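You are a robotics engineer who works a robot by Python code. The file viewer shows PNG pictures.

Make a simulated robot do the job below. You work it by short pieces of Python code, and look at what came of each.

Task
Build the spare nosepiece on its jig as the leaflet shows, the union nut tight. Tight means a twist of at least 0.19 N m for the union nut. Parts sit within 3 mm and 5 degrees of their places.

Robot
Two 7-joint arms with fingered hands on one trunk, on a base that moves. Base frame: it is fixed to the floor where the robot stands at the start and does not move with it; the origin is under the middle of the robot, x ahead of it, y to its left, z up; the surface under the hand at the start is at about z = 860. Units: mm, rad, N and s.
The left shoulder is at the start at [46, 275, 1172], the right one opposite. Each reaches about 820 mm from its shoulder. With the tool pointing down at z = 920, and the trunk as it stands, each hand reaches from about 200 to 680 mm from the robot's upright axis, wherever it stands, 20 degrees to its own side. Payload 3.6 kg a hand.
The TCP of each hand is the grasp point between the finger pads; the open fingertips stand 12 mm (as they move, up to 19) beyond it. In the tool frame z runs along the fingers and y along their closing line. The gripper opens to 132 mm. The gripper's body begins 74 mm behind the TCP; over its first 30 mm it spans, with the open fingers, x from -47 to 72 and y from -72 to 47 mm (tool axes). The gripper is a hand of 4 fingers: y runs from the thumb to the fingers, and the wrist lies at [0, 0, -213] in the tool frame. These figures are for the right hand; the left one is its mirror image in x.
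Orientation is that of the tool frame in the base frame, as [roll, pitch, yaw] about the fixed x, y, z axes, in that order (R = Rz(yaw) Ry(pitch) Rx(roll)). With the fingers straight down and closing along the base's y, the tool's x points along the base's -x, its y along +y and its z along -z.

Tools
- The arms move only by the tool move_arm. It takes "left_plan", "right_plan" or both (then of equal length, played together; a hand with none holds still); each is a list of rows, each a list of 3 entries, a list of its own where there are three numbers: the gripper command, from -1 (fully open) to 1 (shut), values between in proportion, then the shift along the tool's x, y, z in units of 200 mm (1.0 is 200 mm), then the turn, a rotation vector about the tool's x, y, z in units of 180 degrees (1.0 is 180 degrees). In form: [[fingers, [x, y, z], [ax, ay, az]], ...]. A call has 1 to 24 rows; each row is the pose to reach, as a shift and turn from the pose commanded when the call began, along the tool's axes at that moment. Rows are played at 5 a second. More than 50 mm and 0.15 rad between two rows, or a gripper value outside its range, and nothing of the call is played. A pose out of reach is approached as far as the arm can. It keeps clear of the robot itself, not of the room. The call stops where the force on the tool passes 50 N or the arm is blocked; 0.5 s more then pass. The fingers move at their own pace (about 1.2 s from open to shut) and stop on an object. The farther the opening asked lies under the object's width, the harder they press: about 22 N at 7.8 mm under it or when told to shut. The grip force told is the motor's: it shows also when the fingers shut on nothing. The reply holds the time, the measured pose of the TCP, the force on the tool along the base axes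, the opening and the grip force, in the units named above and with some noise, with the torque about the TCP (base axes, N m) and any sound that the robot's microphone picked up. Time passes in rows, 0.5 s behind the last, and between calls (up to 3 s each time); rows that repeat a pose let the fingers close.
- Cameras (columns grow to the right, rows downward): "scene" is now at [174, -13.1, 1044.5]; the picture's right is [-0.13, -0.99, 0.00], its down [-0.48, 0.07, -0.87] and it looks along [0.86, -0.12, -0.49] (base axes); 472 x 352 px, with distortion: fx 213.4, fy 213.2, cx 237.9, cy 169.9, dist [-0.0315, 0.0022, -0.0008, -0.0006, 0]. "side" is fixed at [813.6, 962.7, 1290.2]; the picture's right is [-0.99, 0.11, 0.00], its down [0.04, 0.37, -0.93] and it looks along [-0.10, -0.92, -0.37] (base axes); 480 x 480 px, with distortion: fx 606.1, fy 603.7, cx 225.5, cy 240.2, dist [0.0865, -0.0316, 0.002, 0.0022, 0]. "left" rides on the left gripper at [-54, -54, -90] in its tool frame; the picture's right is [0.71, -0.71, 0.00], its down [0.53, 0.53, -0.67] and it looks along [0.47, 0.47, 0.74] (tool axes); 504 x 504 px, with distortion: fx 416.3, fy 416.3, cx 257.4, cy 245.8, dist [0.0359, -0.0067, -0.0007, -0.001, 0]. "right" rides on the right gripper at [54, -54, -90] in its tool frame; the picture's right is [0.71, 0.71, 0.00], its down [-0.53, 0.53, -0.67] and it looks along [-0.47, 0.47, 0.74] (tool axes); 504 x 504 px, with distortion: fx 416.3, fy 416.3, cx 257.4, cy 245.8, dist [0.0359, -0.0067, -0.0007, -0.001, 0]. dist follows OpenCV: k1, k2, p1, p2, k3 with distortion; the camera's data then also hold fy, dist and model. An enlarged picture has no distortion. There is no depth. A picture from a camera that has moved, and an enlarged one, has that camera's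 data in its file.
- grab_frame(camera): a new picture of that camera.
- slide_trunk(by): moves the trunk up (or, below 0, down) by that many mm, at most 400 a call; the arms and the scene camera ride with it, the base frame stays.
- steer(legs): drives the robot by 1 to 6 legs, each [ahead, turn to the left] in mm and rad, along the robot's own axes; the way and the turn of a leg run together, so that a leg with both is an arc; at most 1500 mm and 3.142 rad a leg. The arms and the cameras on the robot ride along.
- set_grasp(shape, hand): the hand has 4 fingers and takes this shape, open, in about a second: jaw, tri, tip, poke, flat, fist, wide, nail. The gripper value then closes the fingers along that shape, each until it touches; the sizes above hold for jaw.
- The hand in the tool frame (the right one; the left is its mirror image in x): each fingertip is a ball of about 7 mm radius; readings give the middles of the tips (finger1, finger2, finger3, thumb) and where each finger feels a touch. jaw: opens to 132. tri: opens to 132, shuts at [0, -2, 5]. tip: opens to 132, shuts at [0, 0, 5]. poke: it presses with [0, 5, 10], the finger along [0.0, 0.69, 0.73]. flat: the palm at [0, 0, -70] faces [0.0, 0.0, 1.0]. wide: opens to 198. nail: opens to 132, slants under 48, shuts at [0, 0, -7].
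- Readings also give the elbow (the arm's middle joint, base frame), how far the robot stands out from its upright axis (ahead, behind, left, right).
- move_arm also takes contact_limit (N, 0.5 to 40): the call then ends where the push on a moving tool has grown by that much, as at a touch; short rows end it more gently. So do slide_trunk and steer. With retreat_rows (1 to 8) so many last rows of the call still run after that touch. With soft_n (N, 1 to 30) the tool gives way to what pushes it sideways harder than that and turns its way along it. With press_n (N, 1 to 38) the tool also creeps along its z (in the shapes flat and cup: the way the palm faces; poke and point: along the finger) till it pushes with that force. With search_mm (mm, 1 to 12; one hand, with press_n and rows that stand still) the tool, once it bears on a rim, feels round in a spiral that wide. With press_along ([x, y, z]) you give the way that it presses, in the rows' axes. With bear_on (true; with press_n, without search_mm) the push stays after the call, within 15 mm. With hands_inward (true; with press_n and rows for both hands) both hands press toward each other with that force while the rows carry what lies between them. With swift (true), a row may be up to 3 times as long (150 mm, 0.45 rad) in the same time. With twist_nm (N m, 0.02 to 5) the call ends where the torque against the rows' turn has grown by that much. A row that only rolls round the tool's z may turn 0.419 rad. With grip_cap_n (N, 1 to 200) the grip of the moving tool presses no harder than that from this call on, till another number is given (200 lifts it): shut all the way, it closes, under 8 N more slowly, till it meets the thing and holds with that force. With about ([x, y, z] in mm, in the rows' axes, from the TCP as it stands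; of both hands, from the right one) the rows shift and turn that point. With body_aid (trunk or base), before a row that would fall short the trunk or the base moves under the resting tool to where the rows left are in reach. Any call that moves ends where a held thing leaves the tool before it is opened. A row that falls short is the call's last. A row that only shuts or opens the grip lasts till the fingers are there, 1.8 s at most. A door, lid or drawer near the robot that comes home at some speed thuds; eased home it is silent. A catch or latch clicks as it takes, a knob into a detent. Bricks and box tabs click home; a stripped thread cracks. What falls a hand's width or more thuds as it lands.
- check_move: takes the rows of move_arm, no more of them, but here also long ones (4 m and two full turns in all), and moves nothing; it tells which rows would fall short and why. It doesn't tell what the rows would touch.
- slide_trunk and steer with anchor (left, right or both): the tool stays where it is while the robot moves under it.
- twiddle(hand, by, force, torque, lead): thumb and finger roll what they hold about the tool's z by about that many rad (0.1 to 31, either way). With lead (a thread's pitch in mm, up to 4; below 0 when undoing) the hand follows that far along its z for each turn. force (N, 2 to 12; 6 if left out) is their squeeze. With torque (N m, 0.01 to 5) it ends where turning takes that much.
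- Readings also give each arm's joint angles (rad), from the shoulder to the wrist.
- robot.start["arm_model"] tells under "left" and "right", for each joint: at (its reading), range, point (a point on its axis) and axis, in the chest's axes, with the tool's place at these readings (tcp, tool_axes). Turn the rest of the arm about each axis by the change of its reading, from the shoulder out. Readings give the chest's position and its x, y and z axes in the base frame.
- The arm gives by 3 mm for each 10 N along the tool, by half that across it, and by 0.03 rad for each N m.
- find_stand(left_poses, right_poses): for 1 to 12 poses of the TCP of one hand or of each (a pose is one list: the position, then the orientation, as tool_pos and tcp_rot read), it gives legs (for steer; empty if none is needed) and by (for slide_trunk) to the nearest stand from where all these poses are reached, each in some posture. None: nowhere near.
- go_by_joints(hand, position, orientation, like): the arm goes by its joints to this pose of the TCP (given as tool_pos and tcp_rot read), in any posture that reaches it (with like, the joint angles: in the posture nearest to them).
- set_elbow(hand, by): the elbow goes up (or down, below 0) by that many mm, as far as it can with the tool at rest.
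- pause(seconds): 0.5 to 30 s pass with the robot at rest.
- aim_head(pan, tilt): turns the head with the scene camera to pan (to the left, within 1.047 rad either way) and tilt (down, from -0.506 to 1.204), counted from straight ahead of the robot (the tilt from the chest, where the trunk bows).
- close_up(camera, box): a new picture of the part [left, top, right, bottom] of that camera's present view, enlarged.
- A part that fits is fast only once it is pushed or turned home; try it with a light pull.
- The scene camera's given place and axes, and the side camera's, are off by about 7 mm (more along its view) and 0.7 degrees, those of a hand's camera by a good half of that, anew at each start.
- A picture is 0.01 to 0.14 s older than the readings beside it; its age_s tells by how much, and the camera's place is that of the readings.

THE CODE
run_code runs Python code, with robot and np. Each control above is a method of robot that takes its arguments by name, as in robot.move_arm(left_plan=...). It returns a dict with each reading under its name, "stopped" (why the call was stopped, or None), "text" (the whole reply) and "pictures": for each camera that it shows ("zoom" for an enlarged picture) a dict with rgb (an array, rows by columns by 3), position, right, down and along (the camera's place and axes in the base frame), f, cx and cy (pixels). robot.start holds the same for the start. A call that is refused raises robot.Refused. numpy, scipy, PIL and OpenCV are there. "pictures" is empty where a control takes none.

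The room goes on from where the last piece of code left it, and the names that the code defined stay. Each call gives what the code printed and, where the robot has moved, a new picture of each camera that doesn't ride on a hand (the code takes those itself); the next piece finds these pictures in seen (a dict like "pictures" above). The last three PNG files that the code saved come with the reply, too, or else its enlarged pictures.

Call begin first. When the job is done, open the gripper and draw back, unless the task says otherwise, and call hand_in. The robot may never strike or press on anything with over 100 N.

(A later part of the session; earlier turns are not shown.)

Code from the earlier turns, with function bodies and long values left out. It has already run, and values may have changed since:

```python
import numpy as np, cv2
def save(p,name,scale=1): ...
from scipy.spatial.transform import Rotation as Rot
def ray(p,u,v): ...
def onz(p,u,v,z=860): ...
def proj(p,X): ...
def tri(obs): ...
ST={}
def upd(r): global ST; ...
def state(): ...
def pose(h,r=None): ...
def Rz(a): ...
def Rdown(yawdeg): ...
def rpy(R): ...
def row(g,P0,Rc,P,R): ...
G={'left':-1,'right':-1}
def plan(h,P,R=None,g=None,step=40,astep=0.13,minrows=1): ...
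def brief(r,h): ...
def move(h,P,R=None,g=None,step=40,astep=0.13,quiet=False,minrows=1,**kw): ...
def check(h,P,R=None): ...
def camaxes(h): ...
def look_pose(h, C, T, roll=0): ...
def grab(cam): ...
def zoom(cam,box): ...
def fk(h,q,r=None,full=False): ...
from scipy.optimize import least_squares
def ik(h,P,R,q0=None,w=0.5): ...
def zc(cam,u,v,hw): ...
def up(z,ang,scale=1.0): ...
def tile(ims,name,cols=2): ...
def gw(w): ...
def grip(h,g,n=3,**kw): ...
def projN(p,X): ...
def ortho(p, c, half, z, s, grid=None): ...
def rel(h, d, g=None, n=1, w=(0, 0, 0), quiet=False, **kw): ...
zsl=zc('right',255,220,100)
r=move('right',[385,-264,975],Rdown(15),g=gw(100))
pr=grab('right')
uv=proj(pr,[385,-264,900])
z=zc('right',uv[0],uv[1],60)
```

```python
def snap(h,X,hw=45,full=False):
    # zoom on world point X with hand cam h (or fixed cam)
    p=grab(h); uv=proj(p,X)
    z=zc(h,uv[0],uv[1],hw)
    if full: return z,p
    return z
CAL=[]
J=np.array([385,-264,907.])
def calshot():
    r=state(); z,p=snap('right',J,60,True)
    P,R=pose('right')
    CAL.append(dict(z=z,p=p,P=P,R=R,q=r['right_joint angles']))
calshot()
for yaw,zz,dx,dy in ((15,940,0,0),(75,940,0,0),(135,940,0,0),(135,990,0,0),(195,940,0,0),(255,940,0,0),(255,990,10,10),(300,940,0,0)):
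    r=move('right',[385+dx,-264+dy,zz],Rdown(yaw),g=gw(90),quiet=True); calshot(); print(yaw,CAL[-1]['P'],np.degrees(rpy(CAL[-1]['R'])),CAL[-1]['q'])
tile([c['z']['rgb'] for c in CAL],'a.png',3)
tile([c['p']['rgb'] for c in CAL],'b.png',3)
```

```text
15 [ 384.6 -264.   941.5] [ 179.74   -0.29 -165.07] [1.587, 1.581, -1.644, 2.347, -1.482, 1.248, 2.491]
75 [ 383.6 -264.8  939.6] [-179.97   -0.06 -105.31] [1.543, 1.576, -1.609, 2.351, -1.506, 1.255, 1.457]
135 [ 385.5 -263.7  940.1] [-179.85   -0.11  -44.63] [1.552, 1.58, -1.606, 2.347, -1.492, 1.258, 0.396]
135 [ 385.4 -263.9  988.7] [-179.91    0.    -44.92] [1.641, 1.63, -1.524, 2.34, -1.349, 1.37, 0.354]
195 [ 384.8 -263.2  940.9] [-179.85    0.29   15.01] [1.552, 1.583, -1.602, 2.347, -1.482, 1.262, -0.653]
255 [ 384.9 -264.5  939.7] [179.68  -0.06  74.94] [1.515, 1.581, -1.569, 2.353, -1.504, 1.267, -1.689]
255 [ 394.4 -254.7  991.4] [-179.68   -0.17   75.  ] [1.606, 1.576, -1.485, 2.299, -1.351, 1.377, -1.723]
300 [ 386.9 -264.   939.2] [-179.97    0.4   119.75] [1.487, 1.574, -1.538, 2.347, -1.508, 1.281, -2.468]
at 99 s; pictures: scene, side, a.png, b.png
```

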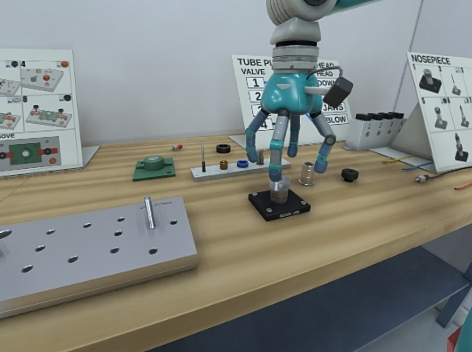

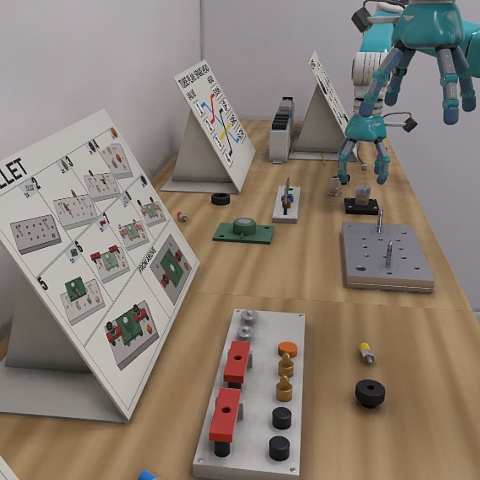

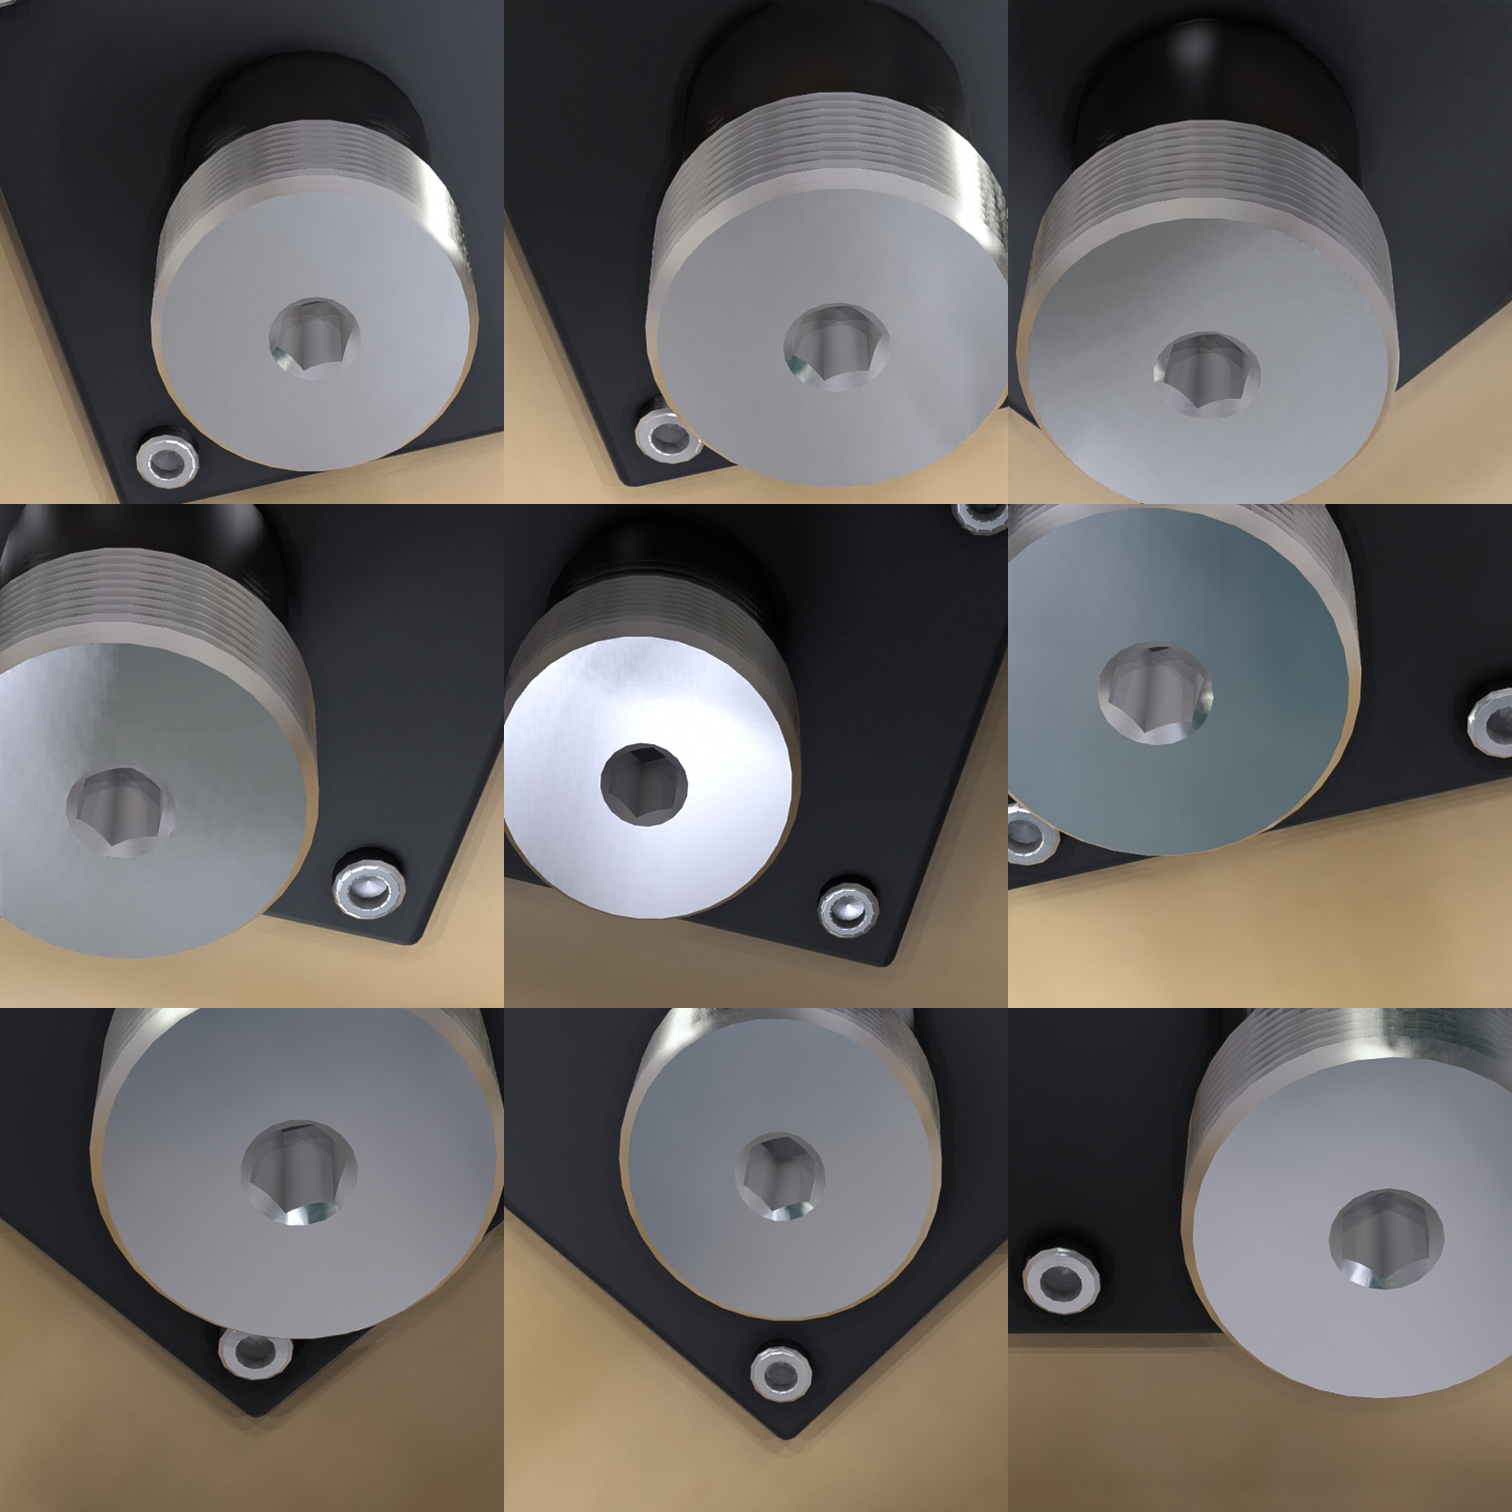

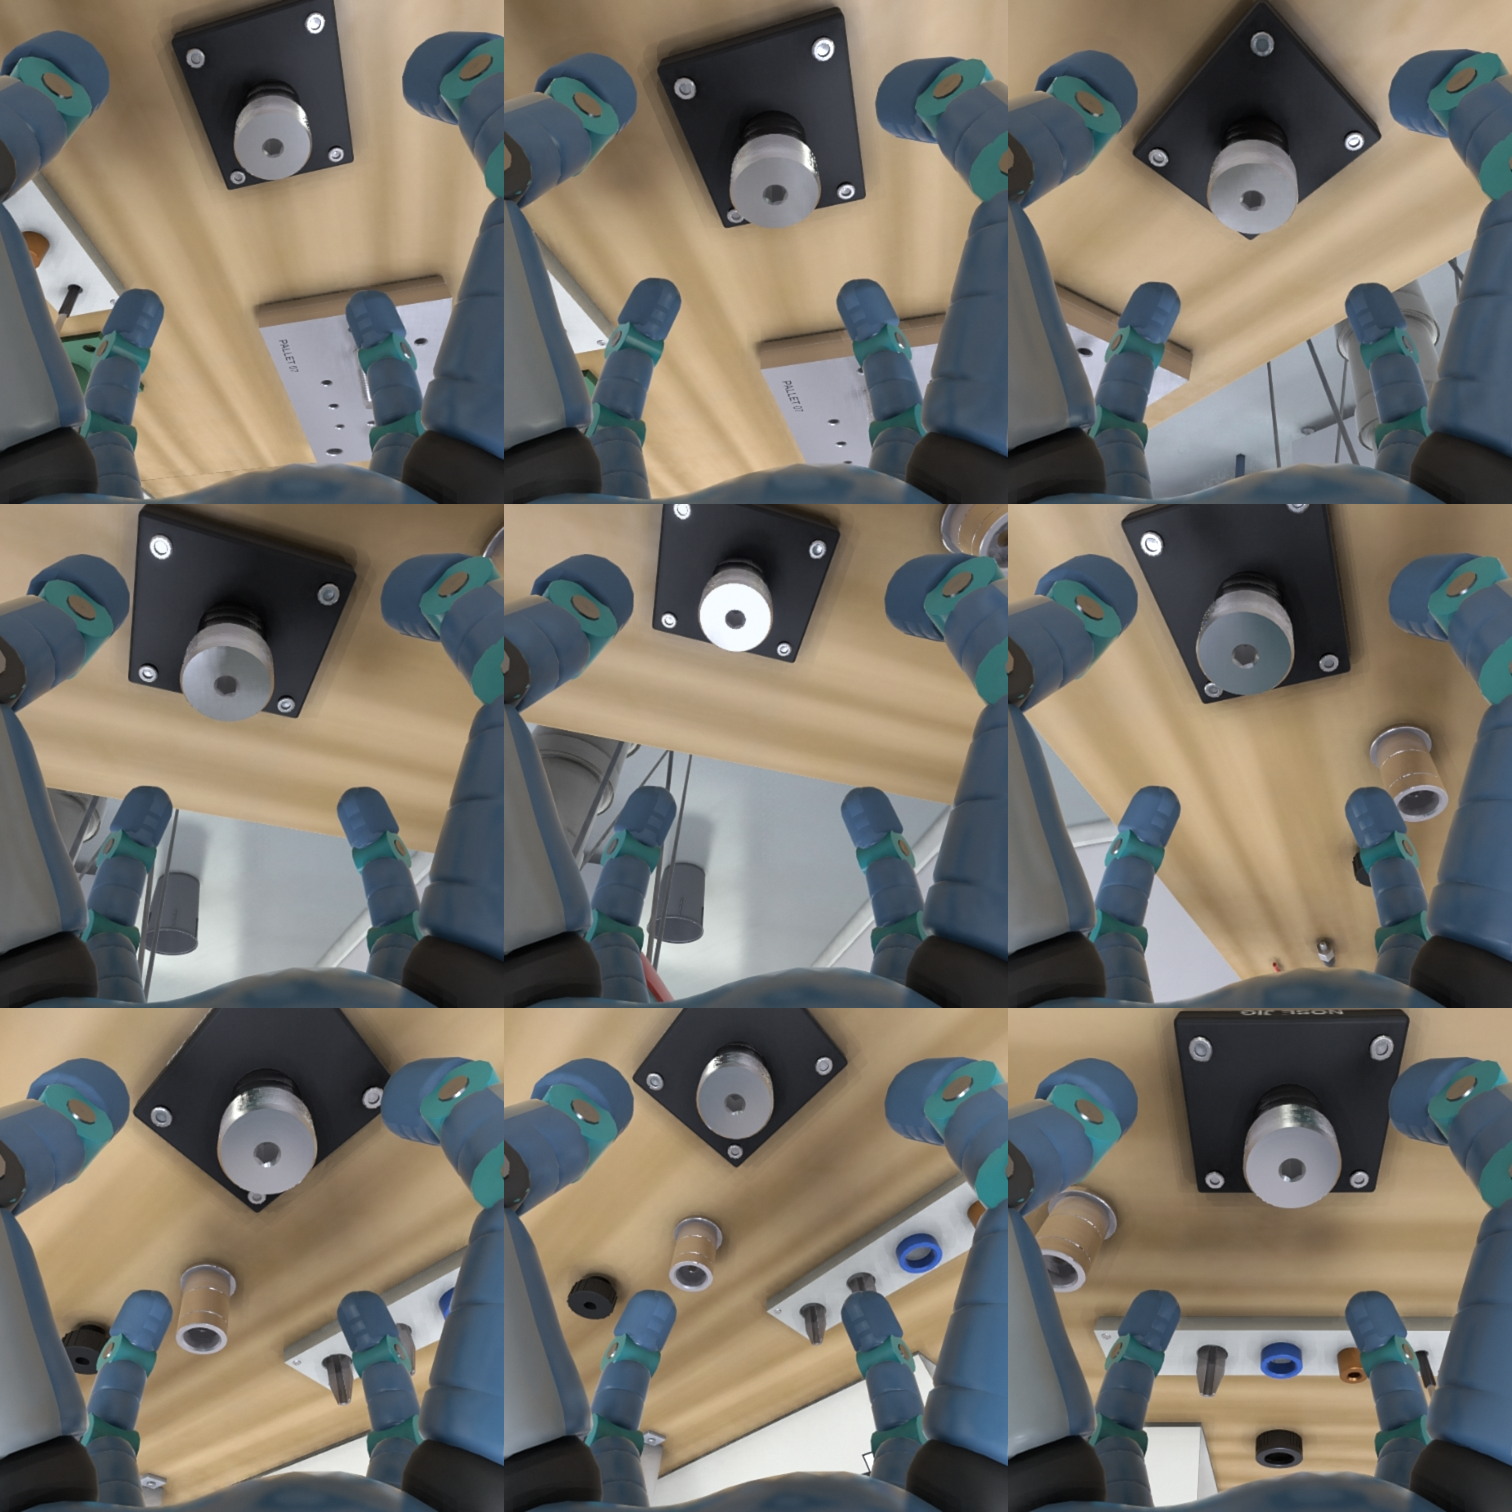

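```python
from scipy.optimize import minimize
from scipy.ndimage import map_coordinates, gaussian_filter
def gradimg(p,sig=1.0):
    im=np.log(p['rgb'].astype(float)+15)
    gx=np.stack([gaussian_filter(im[...,k],sig,order=(0,1)) for k in range(3)],-1)
    gy=np.stack([gaussian_filter(im[...,k],sig,order=(1,0)) for k in range(3)],-1)
    return gx,gy
def fitcircle(p,c,r,sig=1.2,ang=(0,360),freer=True,srch=0.6):
    c=np.array(c,float); gx,gy=gradimg(p,sig)
    a=np.radians(np.linspace(ang[0],ang[1],120,endpoint=False)); e=np.c_[np.cos(a),np.sin(a),0*a]
    def sc(v):
        rr=r+(v[2] if freer else 0); cc=c+[v[0],v[1],0]
        uv=projN(p,cc+rr*e); t=projN(p,cc+rr*np.c_[np.cos(a+.01),np.sin(a+.01),0*a])-uv
        t/=np.linalg.norm(t,axis=1)[:,None]
        g=np.stack([map_coordinates(gx[...,k],uv[:,::-1].T,order=1)*t[:,1]-map_coordinates(gy[...,k],uv[:,::-1].T,order=1)*t[:,0] for k in range(3)],-1)
        return -np.mean(np.linalg.norm(g,axis=1)**.6)
    gr=np.linspace(-srch,srch,5)
    st=sorted([(sc([x,y,w]),x,y,w) for x in gr for y in gr for w in (gr[1:4] if freer else [0])])[:3]
    best=min([minimize(sc,s_[1:],method='Nelder-Mead',options=dict(initial_simplex=np.array(s_[1:])+np.r_[np.zeros((1,3)),np.eye(3)*.15],xatol=.005,fatol=1e-6)) for s_ in st],key=lambda o:o.fun)
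    return c+[best.x[0],best.x[1],0], r+(best.x[2] if freer else 0), -best.fun
def drawc(p,items,scale=1.5):
    im=cv2.resize(p['rgb'],None,fx=scale,fy=scale,interpolation=cv2.INTER_CUBIC)
    a=np.linspace(0,2*np.pi,73); e=np.c_[np.cos(a),np.sin(a),0*a]
    for it in items:
        c,r=it[0],it[1]; col=it[2] if len(it)>2 else (255,0,0)
        uv=(projN(p,np.array(c)+r*e)+.5)*scale-.5
        for q_ in uv[::2]: cv2.circle(im,(int(round(q_[0])),int(round(q_[1]))),1,col,-1)
        u=(proj(p,c)+.5)*scale-.5; cv2.drawMarker(im,(int(round(u[0])),int(round(u[1]))),col,cv2.MARKER_CROSS,8,1)
    return im
holes=[(315,338),(332,347),(199,374),(121,308),(140,280),(148,189),(299,164),(276,168),(378,231)]
scr=[[(196,58),(316,22),(336,154),(237,177)],[(181,88),(319,48),(342,190)],[(254,44),(151,158),(346,141)],[(161,42),(328,90),(148,169),(286,201)],[(313,45),(164,116),(280,146)],[(143,39),(320,158),(205,185)],[(161,108),(374,89)],[(151,73),(320,58),(231,144)],[(192,40),(374,36),(207,172),(351,172)]]
print(tri([(c['z'],*h) for c,h in zip(CAL,holes)]))
OBS=[]
for i,(c,h) in enumerate(zip(CAL,holes)):
    c0=onz(c['z'],*h,907); cc,rr,s_=fitcircle(c['z'],c0,4.6)
    OBS.append((c['z'],proj(c['z'],cc),0,i)); print(i,cc,round(rr,2),proj(c['z'],cc))
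    for u in scr[i]:
        X=onz(c['p'],*u,873); d=X-[380,-258,0]; a=(np.degrees(np.arctan2(d[1],d[0]))+15.6)%360
        OBS.append((c['p'],np.array(u,float),1+int(a//90),i))
def corr(p,x):
    Rc=np.c_[p['right'],p['down'],p['along']]
    U,_,V=np.linalg.svd(Rc); Rc=U@V
    R2=Rc@Rot.from_rotvec(x[3:6]).as_matrix()
    q=dict(p); q['position']=np.array(p['position'])+Rc@x[:3]; q['right'],q['down'],q['along']=R2.T
    return q
pts0=np.array([tri([(o[0],*o[1]) for o in OBS if o[2]==k])[0] for k in range(5)]);print(pts0)
nv=len(CAL)
def res(x):
    pts=x[6:21].reshape(5,3); dv=x[21:].reshape(nv,6); out=[]
    for p_,uv,k,i in OBS:
        q=corr(p_,x[:6]); 
        Rv=Rot.from_rotvec(dv[i,3:]).as_matrix(); T=CAL[i]['P']
        X=T+Rv@(pts[k]-T)+dv[i,:3]
        out+=list((proj(q,X)-uv)/(1.5 if k==0 else .8))
    return np.r_[out,(dv[:,:3]/.35).ravel(),(dv[:,3:]/.002).ravel(),x[:3]/4,x[3:6]/.008]
S=least_squares(res,np.r_[np.zeros(6),pts0.ravel(),np.zeros(6*nv)],x_scale=np.r_[1,1,1,.005,.005,.005,np.ones(15),np.tile([1,1,1,.005,.005,.005],nv)])
cov=np.linalg.inv(S.jac.T@S.jac); sd_=np.sqrt(np.diag(cov))
print('cam',S.x[:3],np.degrees(S.x[3:6]),sd_[:3],np.degrees(sd_[3:6])); print(S.x[6:21].reshape(5,3),sd_[6:9]); print(S.cost*2,len(S.fun)-len(S.x))
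print(S.x[21:].reshape(nv,6)*[1,1,1,57.3,57.3,57.3])
```

```text
(array([ 383.02, -253.53,  910.65]), [1.15, 0.87, 1.02, 1.12, 0.94, 1.08, 0.15, 0.41, 0.6])
0 [ 384.33 -252.89  907.  ] 4.59 [314.33 338.88]
1 [ 384.   -252.18  907.  ] 4.58 [332.58 347.72]
2 [ 382.76 -250.84  907.  ] 4.62 [199.02 375.83]
3 [ 379.15 -252.87  907.  ] 4.41 [118.24 309.34]
4 [ 381.58 -252.39  907.  ] 4.56 [139.77 281.07]
5 [ 380.62 -254.93  907.  ] 4.63 [146.87 189.98]
6 [ 384.28 -255.26  907.  ] 4.63 [298.57 165.17]
7 [ 383.19 -255.17  907.  ] 4.57 [275.69 168.66]
8 [ 385.91 -253.66  907.  ] 4.62 [378.15 231.86]
[[ 383.   -253.5   910.83]
 [ 416.5  -230.24  875.03]
 [ 365.25 -216.33  873.69]
 [ 349.45 -277.01  874.36]
 [ 400.27 -290.35  874.48]]
cam [0.78 0.43 0.05] [-0.02 -0.08 -0.16] [0.65 2.8  3.05] [0.23 0.3  0.34]
[[ 382.96 -253.55  911.79]
 [ 416.17 -230.21  875.86]
 [ 365.29 -216.58  874.75]
 [ 349.66 -277.01  875.5 ]
 [ 400.28 -290.13  875.6 ]] [0.16 0.18 4.19]
56.66318135556865 61
[[ 0.1  -0.72 -0.16 -0.09  0.   -0.06]
 [-0.37 -0.46 -0.49 -0.04  0.   -0.  ]
 [ 0.44  0.09 -0.22  0.02 -0.02  0.02]
 [-0.89 -0.27  0.39 -0.06  0.08  0.01]
 [ 0.2   0.38  0.08  0.07 -0.02 -0.02]
 [-0.55  0.06 -0.   -0.    0.05  0.01]
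 [ 0.51  0.32  0.09  0.05 -0.04  0.02]
 [ 0.07 -0.07  0.03 -0.02 -0.03  0.01]
 [ 0.5   0.67  0.31  0.07 -0.05  0.01]]
at 99 s; pictures: none, as the robot has not moved
```

```python
J=np.array([383,-253.55,911.5])
r=move('right',[385,-260,965],Rdown(240),g=gw(90),quiet=True)
r=move('right',[385,-260,965],Rdown(120),quiet=True)
def tiltR(yaw,deg):
    # positive deg: camera looks more steeply down
    R=Rdown(yaw); ax=R@np.array([1,1,0])/2**.5
    return Rot.from_rotvec(ax*np.radians(deg)).as_matrix()@R
for yaw,t in ((120,25),(60,25),(60,-15)):
    R=tiltR(yaw,t); al=R@camaxes('right')[3]
    P=J-al*55; print(yaw,t,al,P,ik('right',P,R,w=2))
```

```text
120 25 [-0.28  0.08 -0.96] [ 398.48 -257.7   964.11] (array([ 2.34,  1.3 , -2.52,  2.46, -1.92,  0.92,  1.15]), np.float64(30.247680011285503))
60 25 [-0.08  0.28 -0.96] [ 387.15 -269.03  964.11] (array([ 1.66,  1.31, -1.64,  2.4 , -1.64,  1.65,  2.06]), np.float64(0.040510687357671195))
60 -15 [-0.22  0.81 -0.55] [ 394.93 -298.07  941.51] (array([ 1.48,  1.75, -1.65,  2.19, -1.22,  1.09,  1.25]), np.float64(0.011736831462969655))
at 105 s; pictures: scene, side
```

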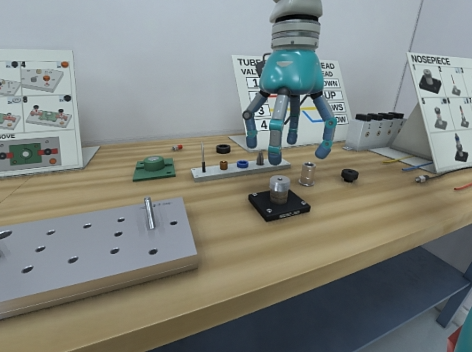

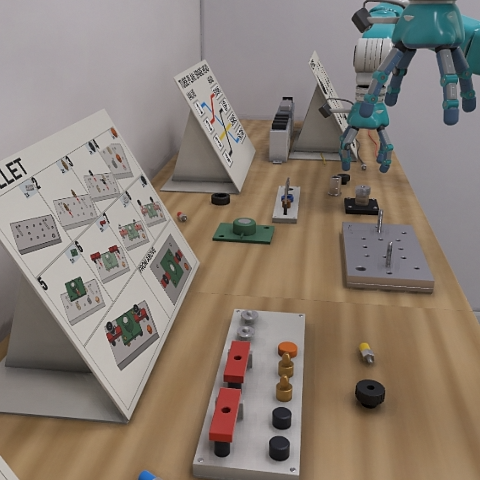

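```python
r=move('right',[385,-265,970],Rdown(60),quiet=True)
n0=len(CAL)
for yaw,t,d in ((60,32,62),(15,30,62),(40,-14,70)):
    R=tiltR(yaw,t); al=R@camaxes('right')[3]
    P=J-al*d; q,e=ik('right',P,R,w=2)
    if e>1: print('skip',yaw,t); continue
    r=move('right',P,R); calshot()
r=move('right',[385,-265,985],Rdown(30),quiet=True)
xc=S.x[:6].copy(); ptsC=S.x[6:21].reshape(5,3).copy()
ims=[]
for i in range(n0,len(CAL)):
    c=CAL[i]
    cc,rr,s_=fitcircle(corr(c['z'],xc),ptsC[0],4.6,srch=1.5,freer=False); cc,rr,s_=fitcircle(corr(c['z'],xc),cc,4.6,srch=.3); print(cc,rr)
    OBS.append((c['z'],proj(corr(c['z'],xc),cc),0,i))
    ims.append(drawc(corr(c['z'],xc),[(cc,rr)],1))
    its=[]
    for k in range(1,5):
        c2,r2,s_=fitcircle(corr(c['p'],xc),ptsC[k]+cc-ptsC[0],3.6,sig=.8,srch=.8,freer=False); its.append((c2,r2)); print(k,c2-ptsC[k])
    c['its']=its
    ims.append(drawc(corr(c['p'],xc),its,1))
tile(ims,'a.png',2)
```

```text
t 108.6 right P [ 385.7 -262.3  972.6] rpy [-156.02  -21.94 -124.33] F [0.4, -0.2, 0.1] T [0.02, 0.01, 0.03] w 88.8 gf 0.1 stopped None
t 111.0 right P [ 375.3 -265.   970.9] rpy [-157.39  -20.97 -169.65] F [0.8, 0.3, -0.1] T [0.0, -0.03, 0.04] w 88.8 gf 0.0 stopped None
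t 113.4 right P [ 378.8 -311.8  950.7] rpy [ 170.4     9.91 -140.89] F [-0.9, -0.2, 0.6] T [-0.02, 0.02, -0.01] w 88.8 gf 0.1 stopped None
[ 382.86 -253.83  911.79] 4.456218566643856
1 [-0.14 -0.2  -0.  ]
2 [ 0.21 -0.32  0.  ]
3 [ 0.18 -0.13  0.  ]
4 [-0.02 -0.27  0.  ]
[ 383.84 -253.58  911.79] 4.450095096618734
1 [ 0.93 -0.15 -0.  ]
2 [ 1.35 -0.18  0.  ]
3 [ 1.11 -0.02  0.  ]
4 [ 0.99 -0.19  0.  ]
[ 384.24 -253.19  911.79] 4.398233690530022
1 [ 0.94 -0.   -0.  ]
2 [1.14 1.19 0.  ]
3 [1.42 1.35 0.  ]
4 [1.27 0.75 0.  ]
at 115 s; pictures: scene, side, a.png
```

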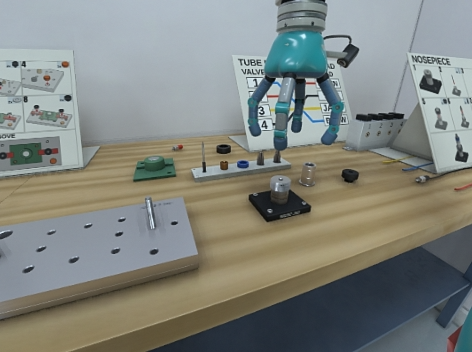

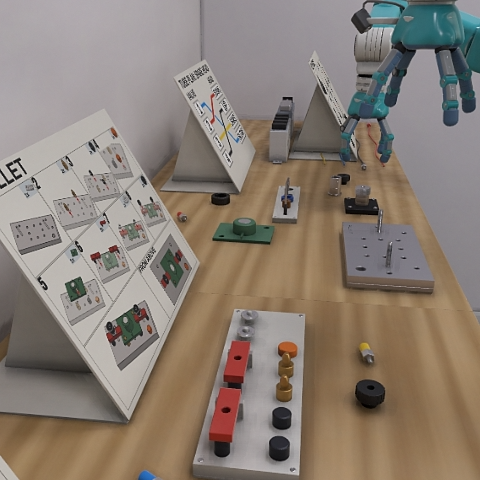

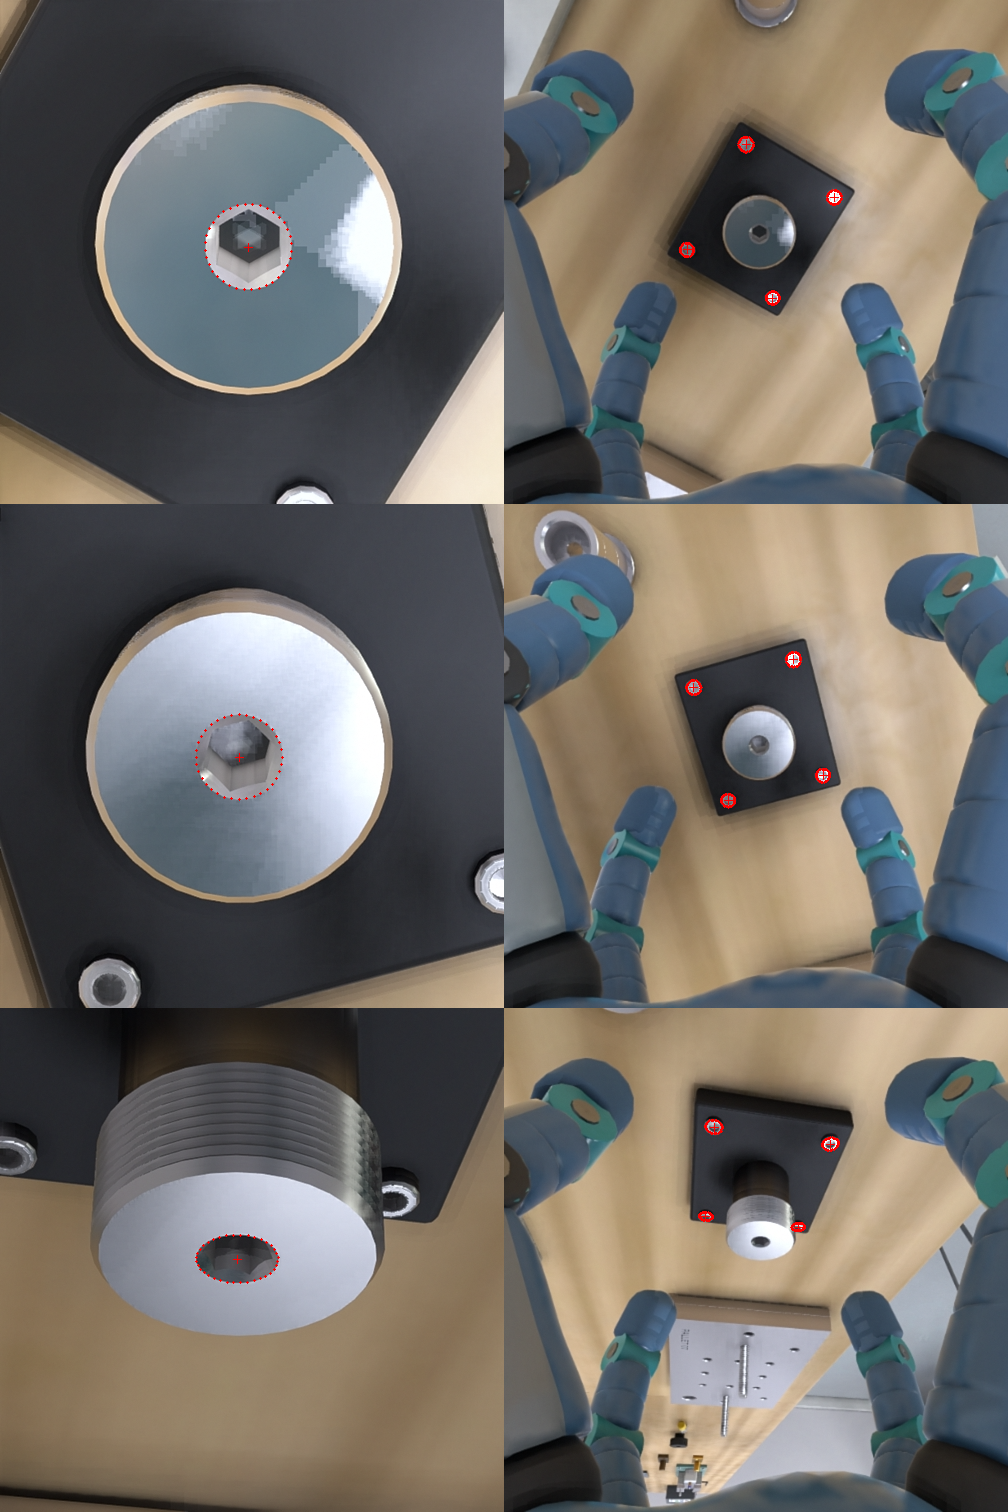

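```python
for i in range(n0,len(CAL)):
    c=CAL[i]
    for k,(c2,r2) in enumerate(c['its']):
        if i==len(CAL)-1 and k in (0,1): continue
        OBS.append((c['p'],proj(corr(c['p'],xc),c2),k+1,i))
nv=len(CAL)
S=least_squares(res,np.r_[np.zeros(6),ptsC.ravel(),np.zeros(6*nv)],x_scale=np.r_[1,1,1,.005,.005,.005,np.ones(15),np.tile([1,1,1,.005,.005,.005],nv)])
cov=np.linalg.inv(S.jac.T@S.jac); sd_=np.sqrt(np.diag(cov))
print('cam',S.x[:3],np.degrees(S.x[3:6]),sd_[:3],np.degrees(sd_[3:6])); print(S.x[6:21].reshape(5,3),sd_[6:9]); print(S.cost*2,len(S.fun)-len(S.x))
XC={'right':S.x[:6].copy(),'left':np.zeros(6),'scene':np.zeros(6),'side':np.zeros(6)}
ptsC=S.x[6:21].reshape(5,3).copy(); J=ptsC[0].copy()
def cgrab(cam): return corr(grab(cam),XC[cam])
def csnap(cam,X,hw=45):
    p=cgrab(cam); uv=proj(p,X)
    H,W=p['rgb'].shape[:2]; u=np.clip(uv[0],hw,W-hw); v=np.clip(uv[1],hw,H-hw)
    return corr(zc(cam,u,v,hw),XC[cam])
o1=ortho(corr(CAL[9]['z'],XC['right']),J,7,J[2]-1.0,50); o2=ortho(corr(CAL[4]['z'],XC['right']),J,7,J[2]-1.0,50)
tile([o1,o2],'a.png')
r=move('right',[545,-215,1000],Rdown(30),g=gw(70))
pr=cgrab('right'); save(pr,'b.png',1.5)
z=csnap('right',[553,-207,890],50); save(z,'c.png',1.5); zp1=z
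```

```text
cam [0.28 0.2  1.33] [-0.06  0.19 -0.46] [0.43 0.65 1.14] [0.16 0.18 0.22]
[[ 383.01 -253.69  912.1 ]
 [ 415.67 -230.37  876.64]
 [ 365.33 -217.25  875.57]
 [ 350.28 -277.07  876.43]
 [ 400.39 -289.75  876.43]] [0.14 0.16 0.66]
71.18338207648344 87
t 116.4 right P [ 545.7 -214.2 1000.3] rpy [ 179.74    0.   -149.6 ] F [-0.4, 0.2, -0.4] T [0.04, 0.02, 0.0] w 69.9 gf 0.0 stopped None
at 116 s; pictures: scene, side, a.png, b.png, c.png
```

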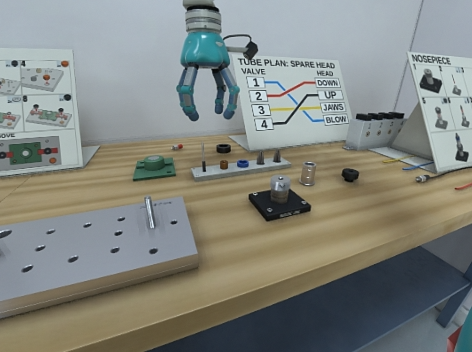

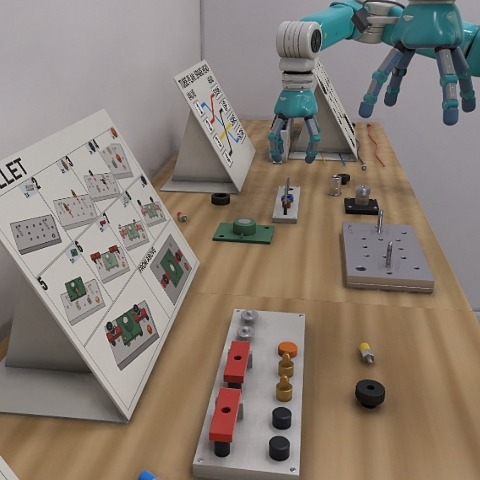

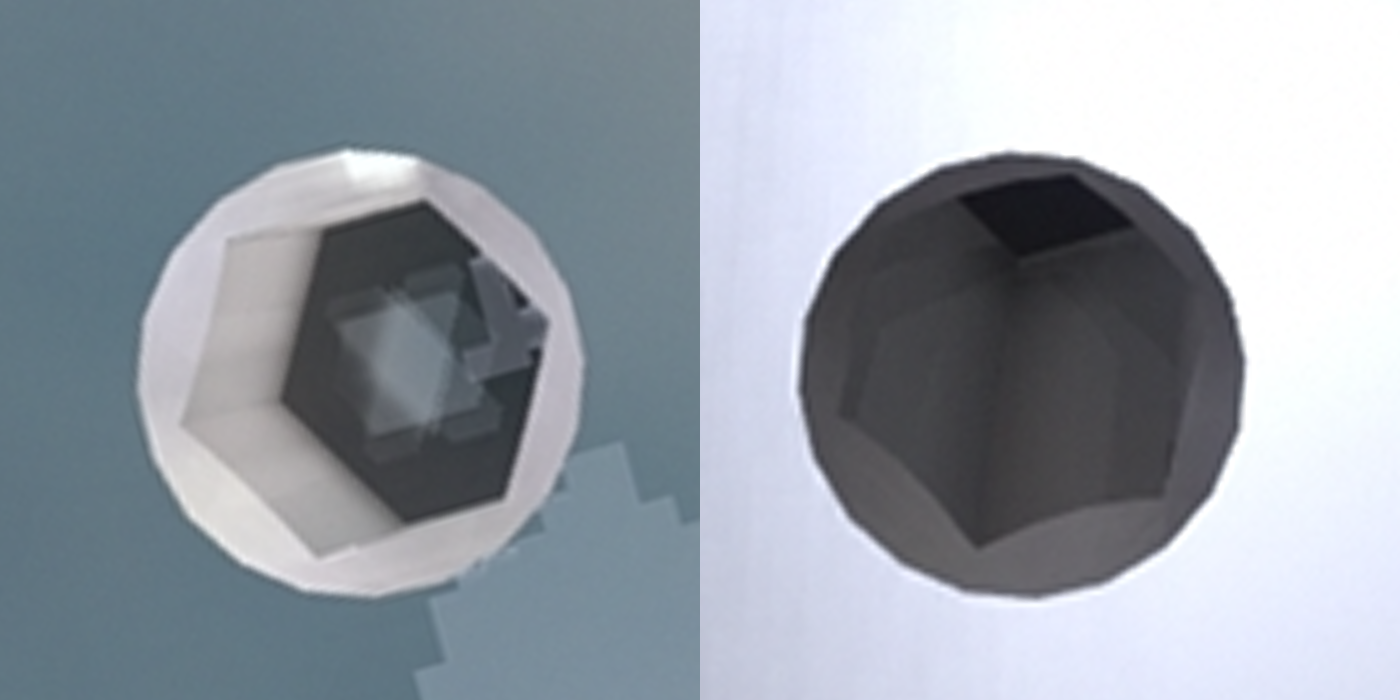

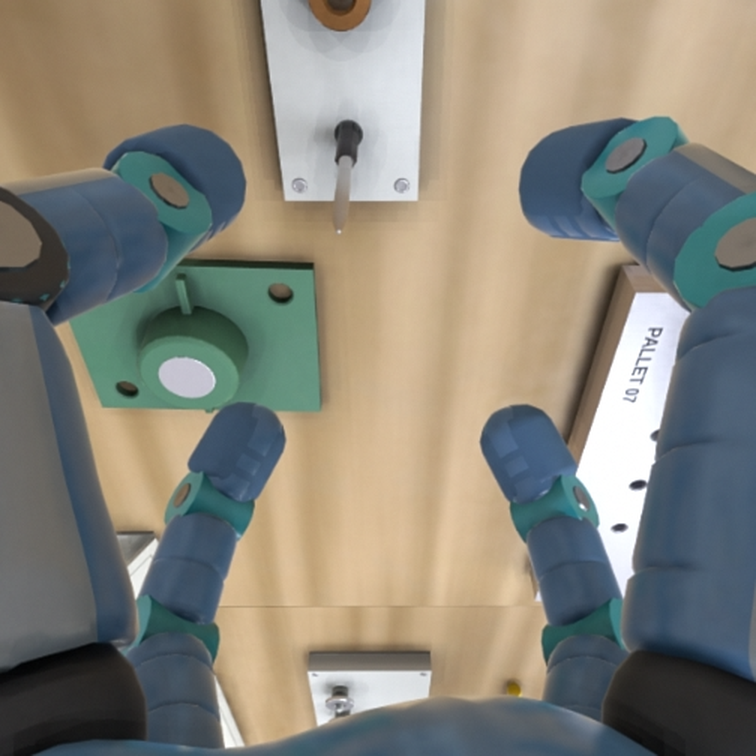

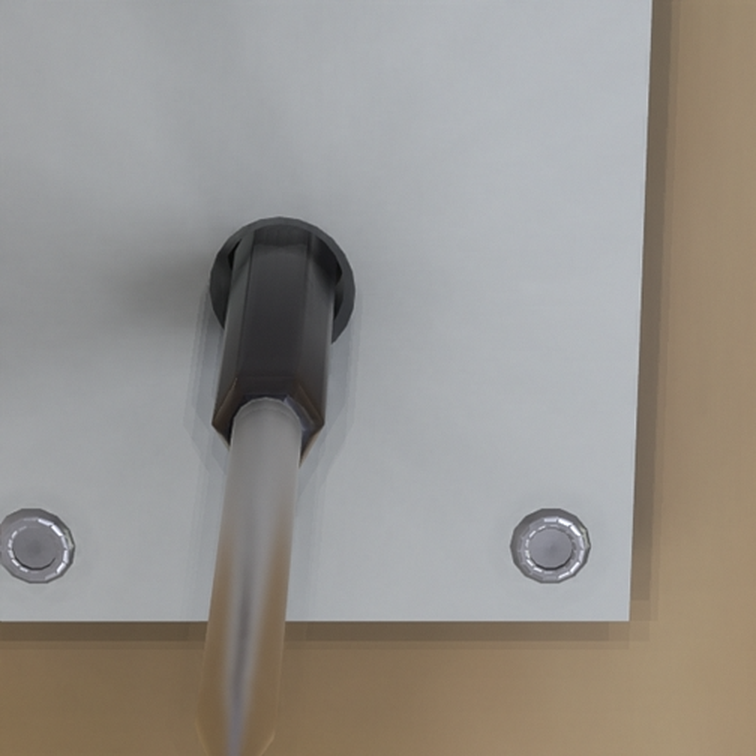

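```python
pv1=pr
r=move('right',[552,-212,985],Rdown(120),g=gw(60),quiet=True); r=state()
pv2=cgrab('right'); zp2=csnap('right',[553,-207,900],65)
r=move('right',[552,-212,985],Rdown(210),quiet=True); r=state()
pv3=cgrab('right'); zp3=csnap('right',[553,-207,900],65)
r=move('right',[552,-212,985],Rdown(300)); r=state(); print(r['right_joint angles'])
pv4=cgrab('right'); zp4=csnap('right',[553,-207,900],65)
tile([zp2['rgb'],zp3['rgb'],zp4['rgb'],pv4['rgb']],'a.png',2)
```

```text
t 126.4 right P [ 551.4 -212.6  985.2] rpy [179.62   0.17 120.26] F [0.3, -0.1, 0.1] T [-0.03, -0.01, -0.03] w 59.3 gf 0.0 stopped None
[1.497, 1.154, -1.325, 1.634, -1.421, 1.524, -2.745]
at 127 s; pictures: scene, side, a.png
```

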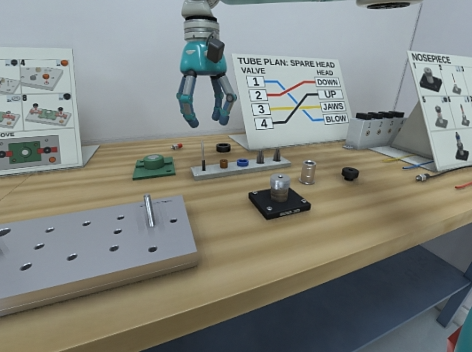

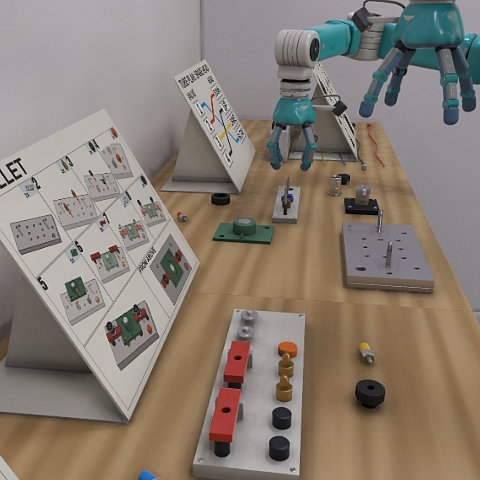

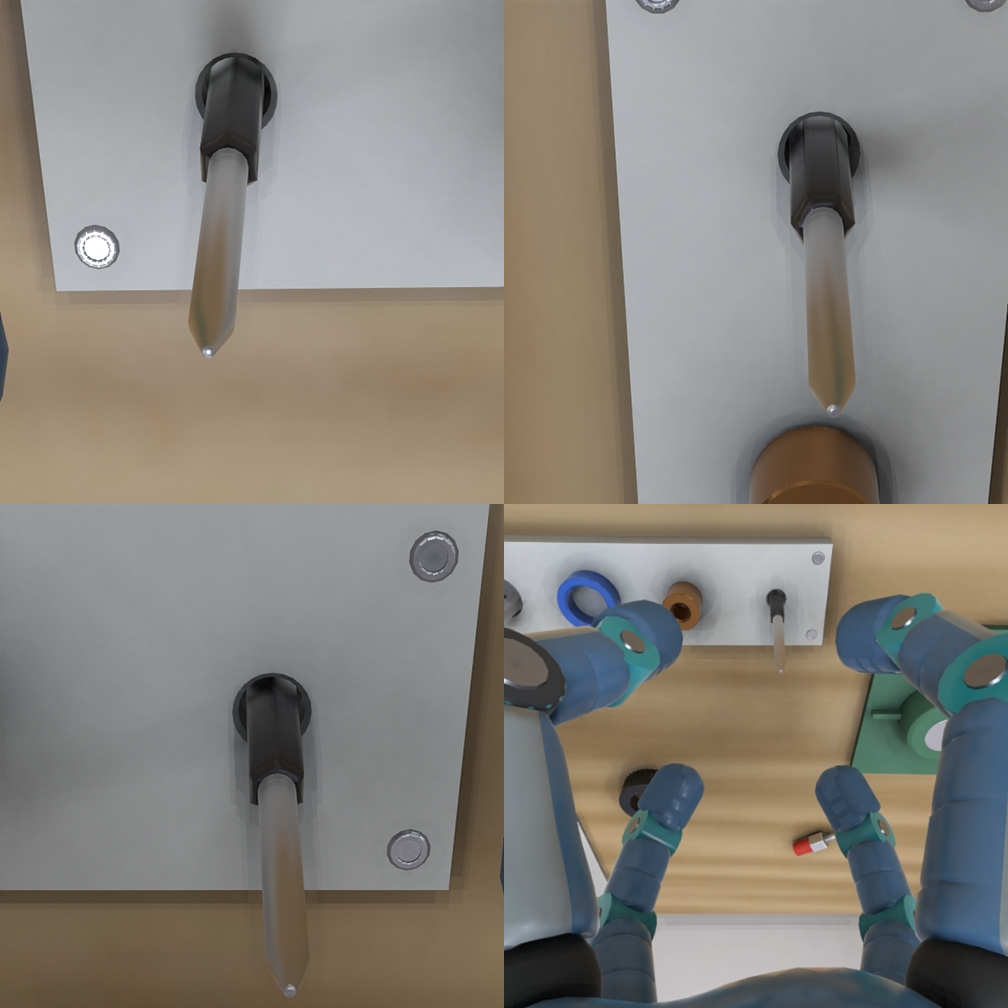

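```python
hole=tri([(zp1,283/1.5,287/1.5),(zp2,236,95),(zp3,819-504,153),(zp4,272,712-504)]);print(hole)
tip=tri([(pv1,339/1.5,231/1.5),(zp2,208,352),(zp3,833-504,409),(zp4,290,990-504)]);print(tip)
sh=tri([(zp1,267/1.5,430/1.5),(zp2,229,166),(zp3,823-504,226),(zp4,277,791-504)]);print(sh)
for z_ in (zp1,zp2,zp3,zp4): print(fitcircle(z_,hole[0],4.6,srch=.8))
print(np.linalg.norm(onz(zp4,259,800-504,sh[0][2])-onz(zp4,297,800-504,sh[0][2])))
```

```text
(array([ 560.39, -206.94,  872.07]), [0.74, 0.5, 1.04, 1.15])
(array([ 560.23, -206.87,  938.73]), [0.73, 0.56, 1.04, 0.96])
(array([ 560.4 , -206.95,  894.99]), [0.58, 0.48, 1.08, 1.11])
(array([ 560.13, -207.48,  872.07]), np.float64(5.039359652048745), np.float64(0.4054791904999074))
(array([ 560.62, -206.48,  872.07]), np.float64(5.063934955120316), np.float64(0.4373386267560258))
(array([ 560.76, -207.92,  872.07]), np.float64(4.644648476664007), np.float64(0.3570061831918864))
(array([ 560.43, -205.87,  872.07]), np.float64(5.028030515654577), np.float64(0.417283200633459))
4.4626833043977125
at 127 s; pictures: none, as the robot has not moved
```

```python
pin=np.array([560.35,-206.95,895.])
Ps=[];Pc=[]
for i in range(6):
    r=state(); Ps.append(np.r_[r['right_tool_pos'],np.degrees(r['right_tcp_rot'])]); p_=grab('right'); Pc.append(p_['position'])
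print(np.array(Ps)); print(np.array(Pc))
c_,rt,dn,al=camaxes('right'); P,R=pose('right'); print(R.T@(p_['position']-P), R.T@p_['right'], (R.T@p_['along']).round(4).tolist(), al.round(4).tolist())
```

```text
[[ 551.3  -212.8   985.1   179.62    0.    120.09]
 [ 551.3  -212.8   985.1   179.62    0.    120.09]
 [ 551.3  -212.8   985.1   179.62    0.    120.09]
 [ 551.3  -212.8   985.1   179.62    0.    120.09]
 [ 551.3  -212.8   985.1   179.62    0.    120.09]
 [ 551.3  -212.8   985.1   179.62    0.    120.09]]
[[ 476.1 -192.7 1075.4]
 [ 476.1 -192.7 1075.4]
 [ 476.1 -192.6 1075.4]
 [ 476.1 -192.6 1075.4]
 [ 476.1 -192.6 1075.4]
 [ 476.1 -192.6 1075.4]]
[ 55.18 -54.34 -90.66] [ 0.71  0.71 -0.  ] [-0.4716, 0.475, 0.7429] [-0.4726, 0.4726, 0.7439]
at 130 s; pictures: scene, side
```

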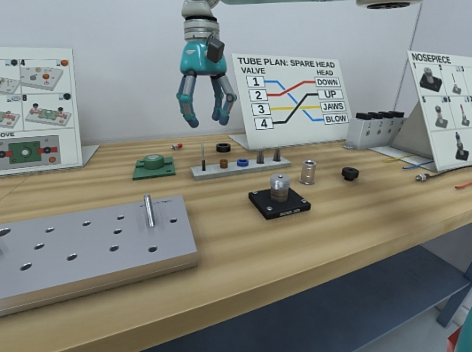

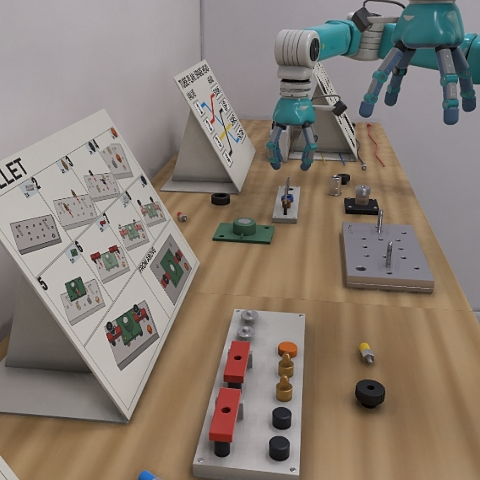

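```python
def toolof(p,h='right'):
    c_,rt,dn,al=camaxes(h)
    Rc=np.c_[p['right'],p['down'],p['along']]; U,_,V=np.linalg.svd(Rc); Rc=U@V
    R=Rc@np.c_[rt,dn,al].T
    return np.array(p['position'])-R@c_,R
dv=S.x[21:].reshape(nv,6)
for i,c in enumerate(CAL):
    P,R=toolof(c['p']); Pf,Rf=fk('right',c['q'])
    print(i,'read-cam',c['P']-P,np.degrees(Rot.from_matrix(c['R']@R.T).as_rotvec()),' true-cam',-dv[i,:3],' fk-cam',Pf-P)
```

```text
0 read-cam [ 1.23  1.69 -1.78] [-0.05 -0.05  0.06]  true-cam [0.01 0.66 0.08]  fk-cam [ 0.49 -0.02 -0.99]
1 read-cam [ 1.19 -0.47  0.9 ] [ 0.08  0.01 -0.02]  true-cam [0.54 0.5  0.52]  fk-cam [ 1.57 -0.48  0.66]
2 read-cam [-1.07 -1.15 -0.35] [ 0.06  0.14 -0.13]  true-cam [-0.35  0.    0.25]  fk-cam [ 0.12 -0.98 -3.43]
3 read-cam [ 1.38  0.13 -0.43] [-0.05 -0.13  0.1 ]  true-cam [ 0.88  0.31 -0.35]  fk-cam [ 1.79 -0.41 -0.24]
4 read-cam [ 0.4  -0.05 -2.98] [ 0.05  0.1  -0.12]  true-cam [-0.04 -0.35 -0.18]  fk-cam [-0.02 -1.44 -1.25]
5 read-cam [ 0.99  0.26 -1.59] [ 0.07  0.03 -0.02]  true-cam [ 0.57 -0.12  0.04]  fk-cam [ 0.82 -1.   -0.98]
6 read-cam [-0.62 -0.36 -2.14] [ 0.09 -0.02 -0.02]  true-cam [-0.42 -0.41 -0.03]  fk-cam [-0.59 -0.61 -3.31]
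7 read-cam [-1.12 -0.59 -0.06] [-0.02  0.21 -0.01]  true-cam [-0.2  0.1 -0.1]  fk-cam [-0.02 -0.71 -3.29]
8 read-cam [ 0.21 -0.9  -1.05] [-0.15  0.04  0.05]  true-cam [-0.34 -0.73 -0.26]  fk-cam [-0.41 -1.81 -2.67]
9 read-cam [ 0.65  0.96 -0.87] [-0.03 -0.14  0.02]  true-cam [0.35 0.27 0.04]  fk-cam [ 0.17 -0.54 -0.76]
10 read-cam [-0.86  0.29 -1.79] [0.1  0.04 0.02]  true-cam [-0.35 -0.1  -0.04]  fk-cam [ 0.07 -0.75 -1.03]
11 read-cam [ 0.26 -1.28 -0.58] [-0.12 -0.04 -0.02]  true-cam [-0.64 -0.11  0.02]  fk-cam [-0.65 -1.74 -1.38]
at 130 s; pictures: none, as the robot has not moved
```

```python
def tp(h='right'):
    return toolof(grab(h),h)
def goto(h,P,R,tol=0.35,it=3,g=None,step=20,**kw):
    # closed on the camera-derived tool pose; relative to the commanded pose
    if g is not None: G[h]=g
    for k in range(it):
        P0,R0_=tp(h); d=np.array(P,float)-P0; w=Rot.from_matrix(R@R0_.T).as_rotvec()
        if k and np.linalg.norm(d)<tol and np.linalg.norm(w)<0.004: break
        n=int(min(24,max(1,np.ceil(np.linalg.norm(d)/step),np.ceil(np.linalg.norm(w)/.13))))
        r=rel(h,d,n=n,w=np.degrees(w),quiet=True,**kw)
        if r['stopped']: break
    P0,R0_=tp(h); print('at',P0,'err',P0-P,np.degrees(Rot.from_matrix(R0_@R.T).as_rotvec()),'F',ST[h+'_contact_force'])
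    return ST
Ry=Rdown(300.3)
goto('right',[560.35,-206.95,960],Ry,g=gw(30))
goto('right',[560.35,-206.95,909],Ry,step=12)
def axis_overlay(z,h='right',zs=(-30,-20,-10,0,5,10,20,30,40),r=2.25,scale=1.5,extra=[]):
    P,R=tp(h)
    return drawc(z,[(P+R@[0,0,s_],r) for s_ in zs]+extra,scale)
z=csnap('right',[560.35,-206.95,905],110)
save(axis_overlay(z,zs=(-29.7,14,37)),'a.png')
save(csnap('side',[560,-207,905],40),'b.png',1.5)
print(ST['right_fingertips'])
```

```text
at [ 558.39 -206.31  960.03] err [-1.96  0.64  0.03] [0.39 0.19 0.36] F [0.1, 0.0, -1.2]
at [ 561.83 -208.25  909.74] err [ 1.48 -1.3   0.74] [-0.12 -0.31  0.24] F [-0.3, -0.4, 0.1]
[[20.5, -0.7, 4.7], [0.2, 22.0, 5.1], [-21.8, 0.3, 5.5], [0.4, -21.0, 4.6]]
at 134 s; pictures: scene, side, a.png, b.png
```

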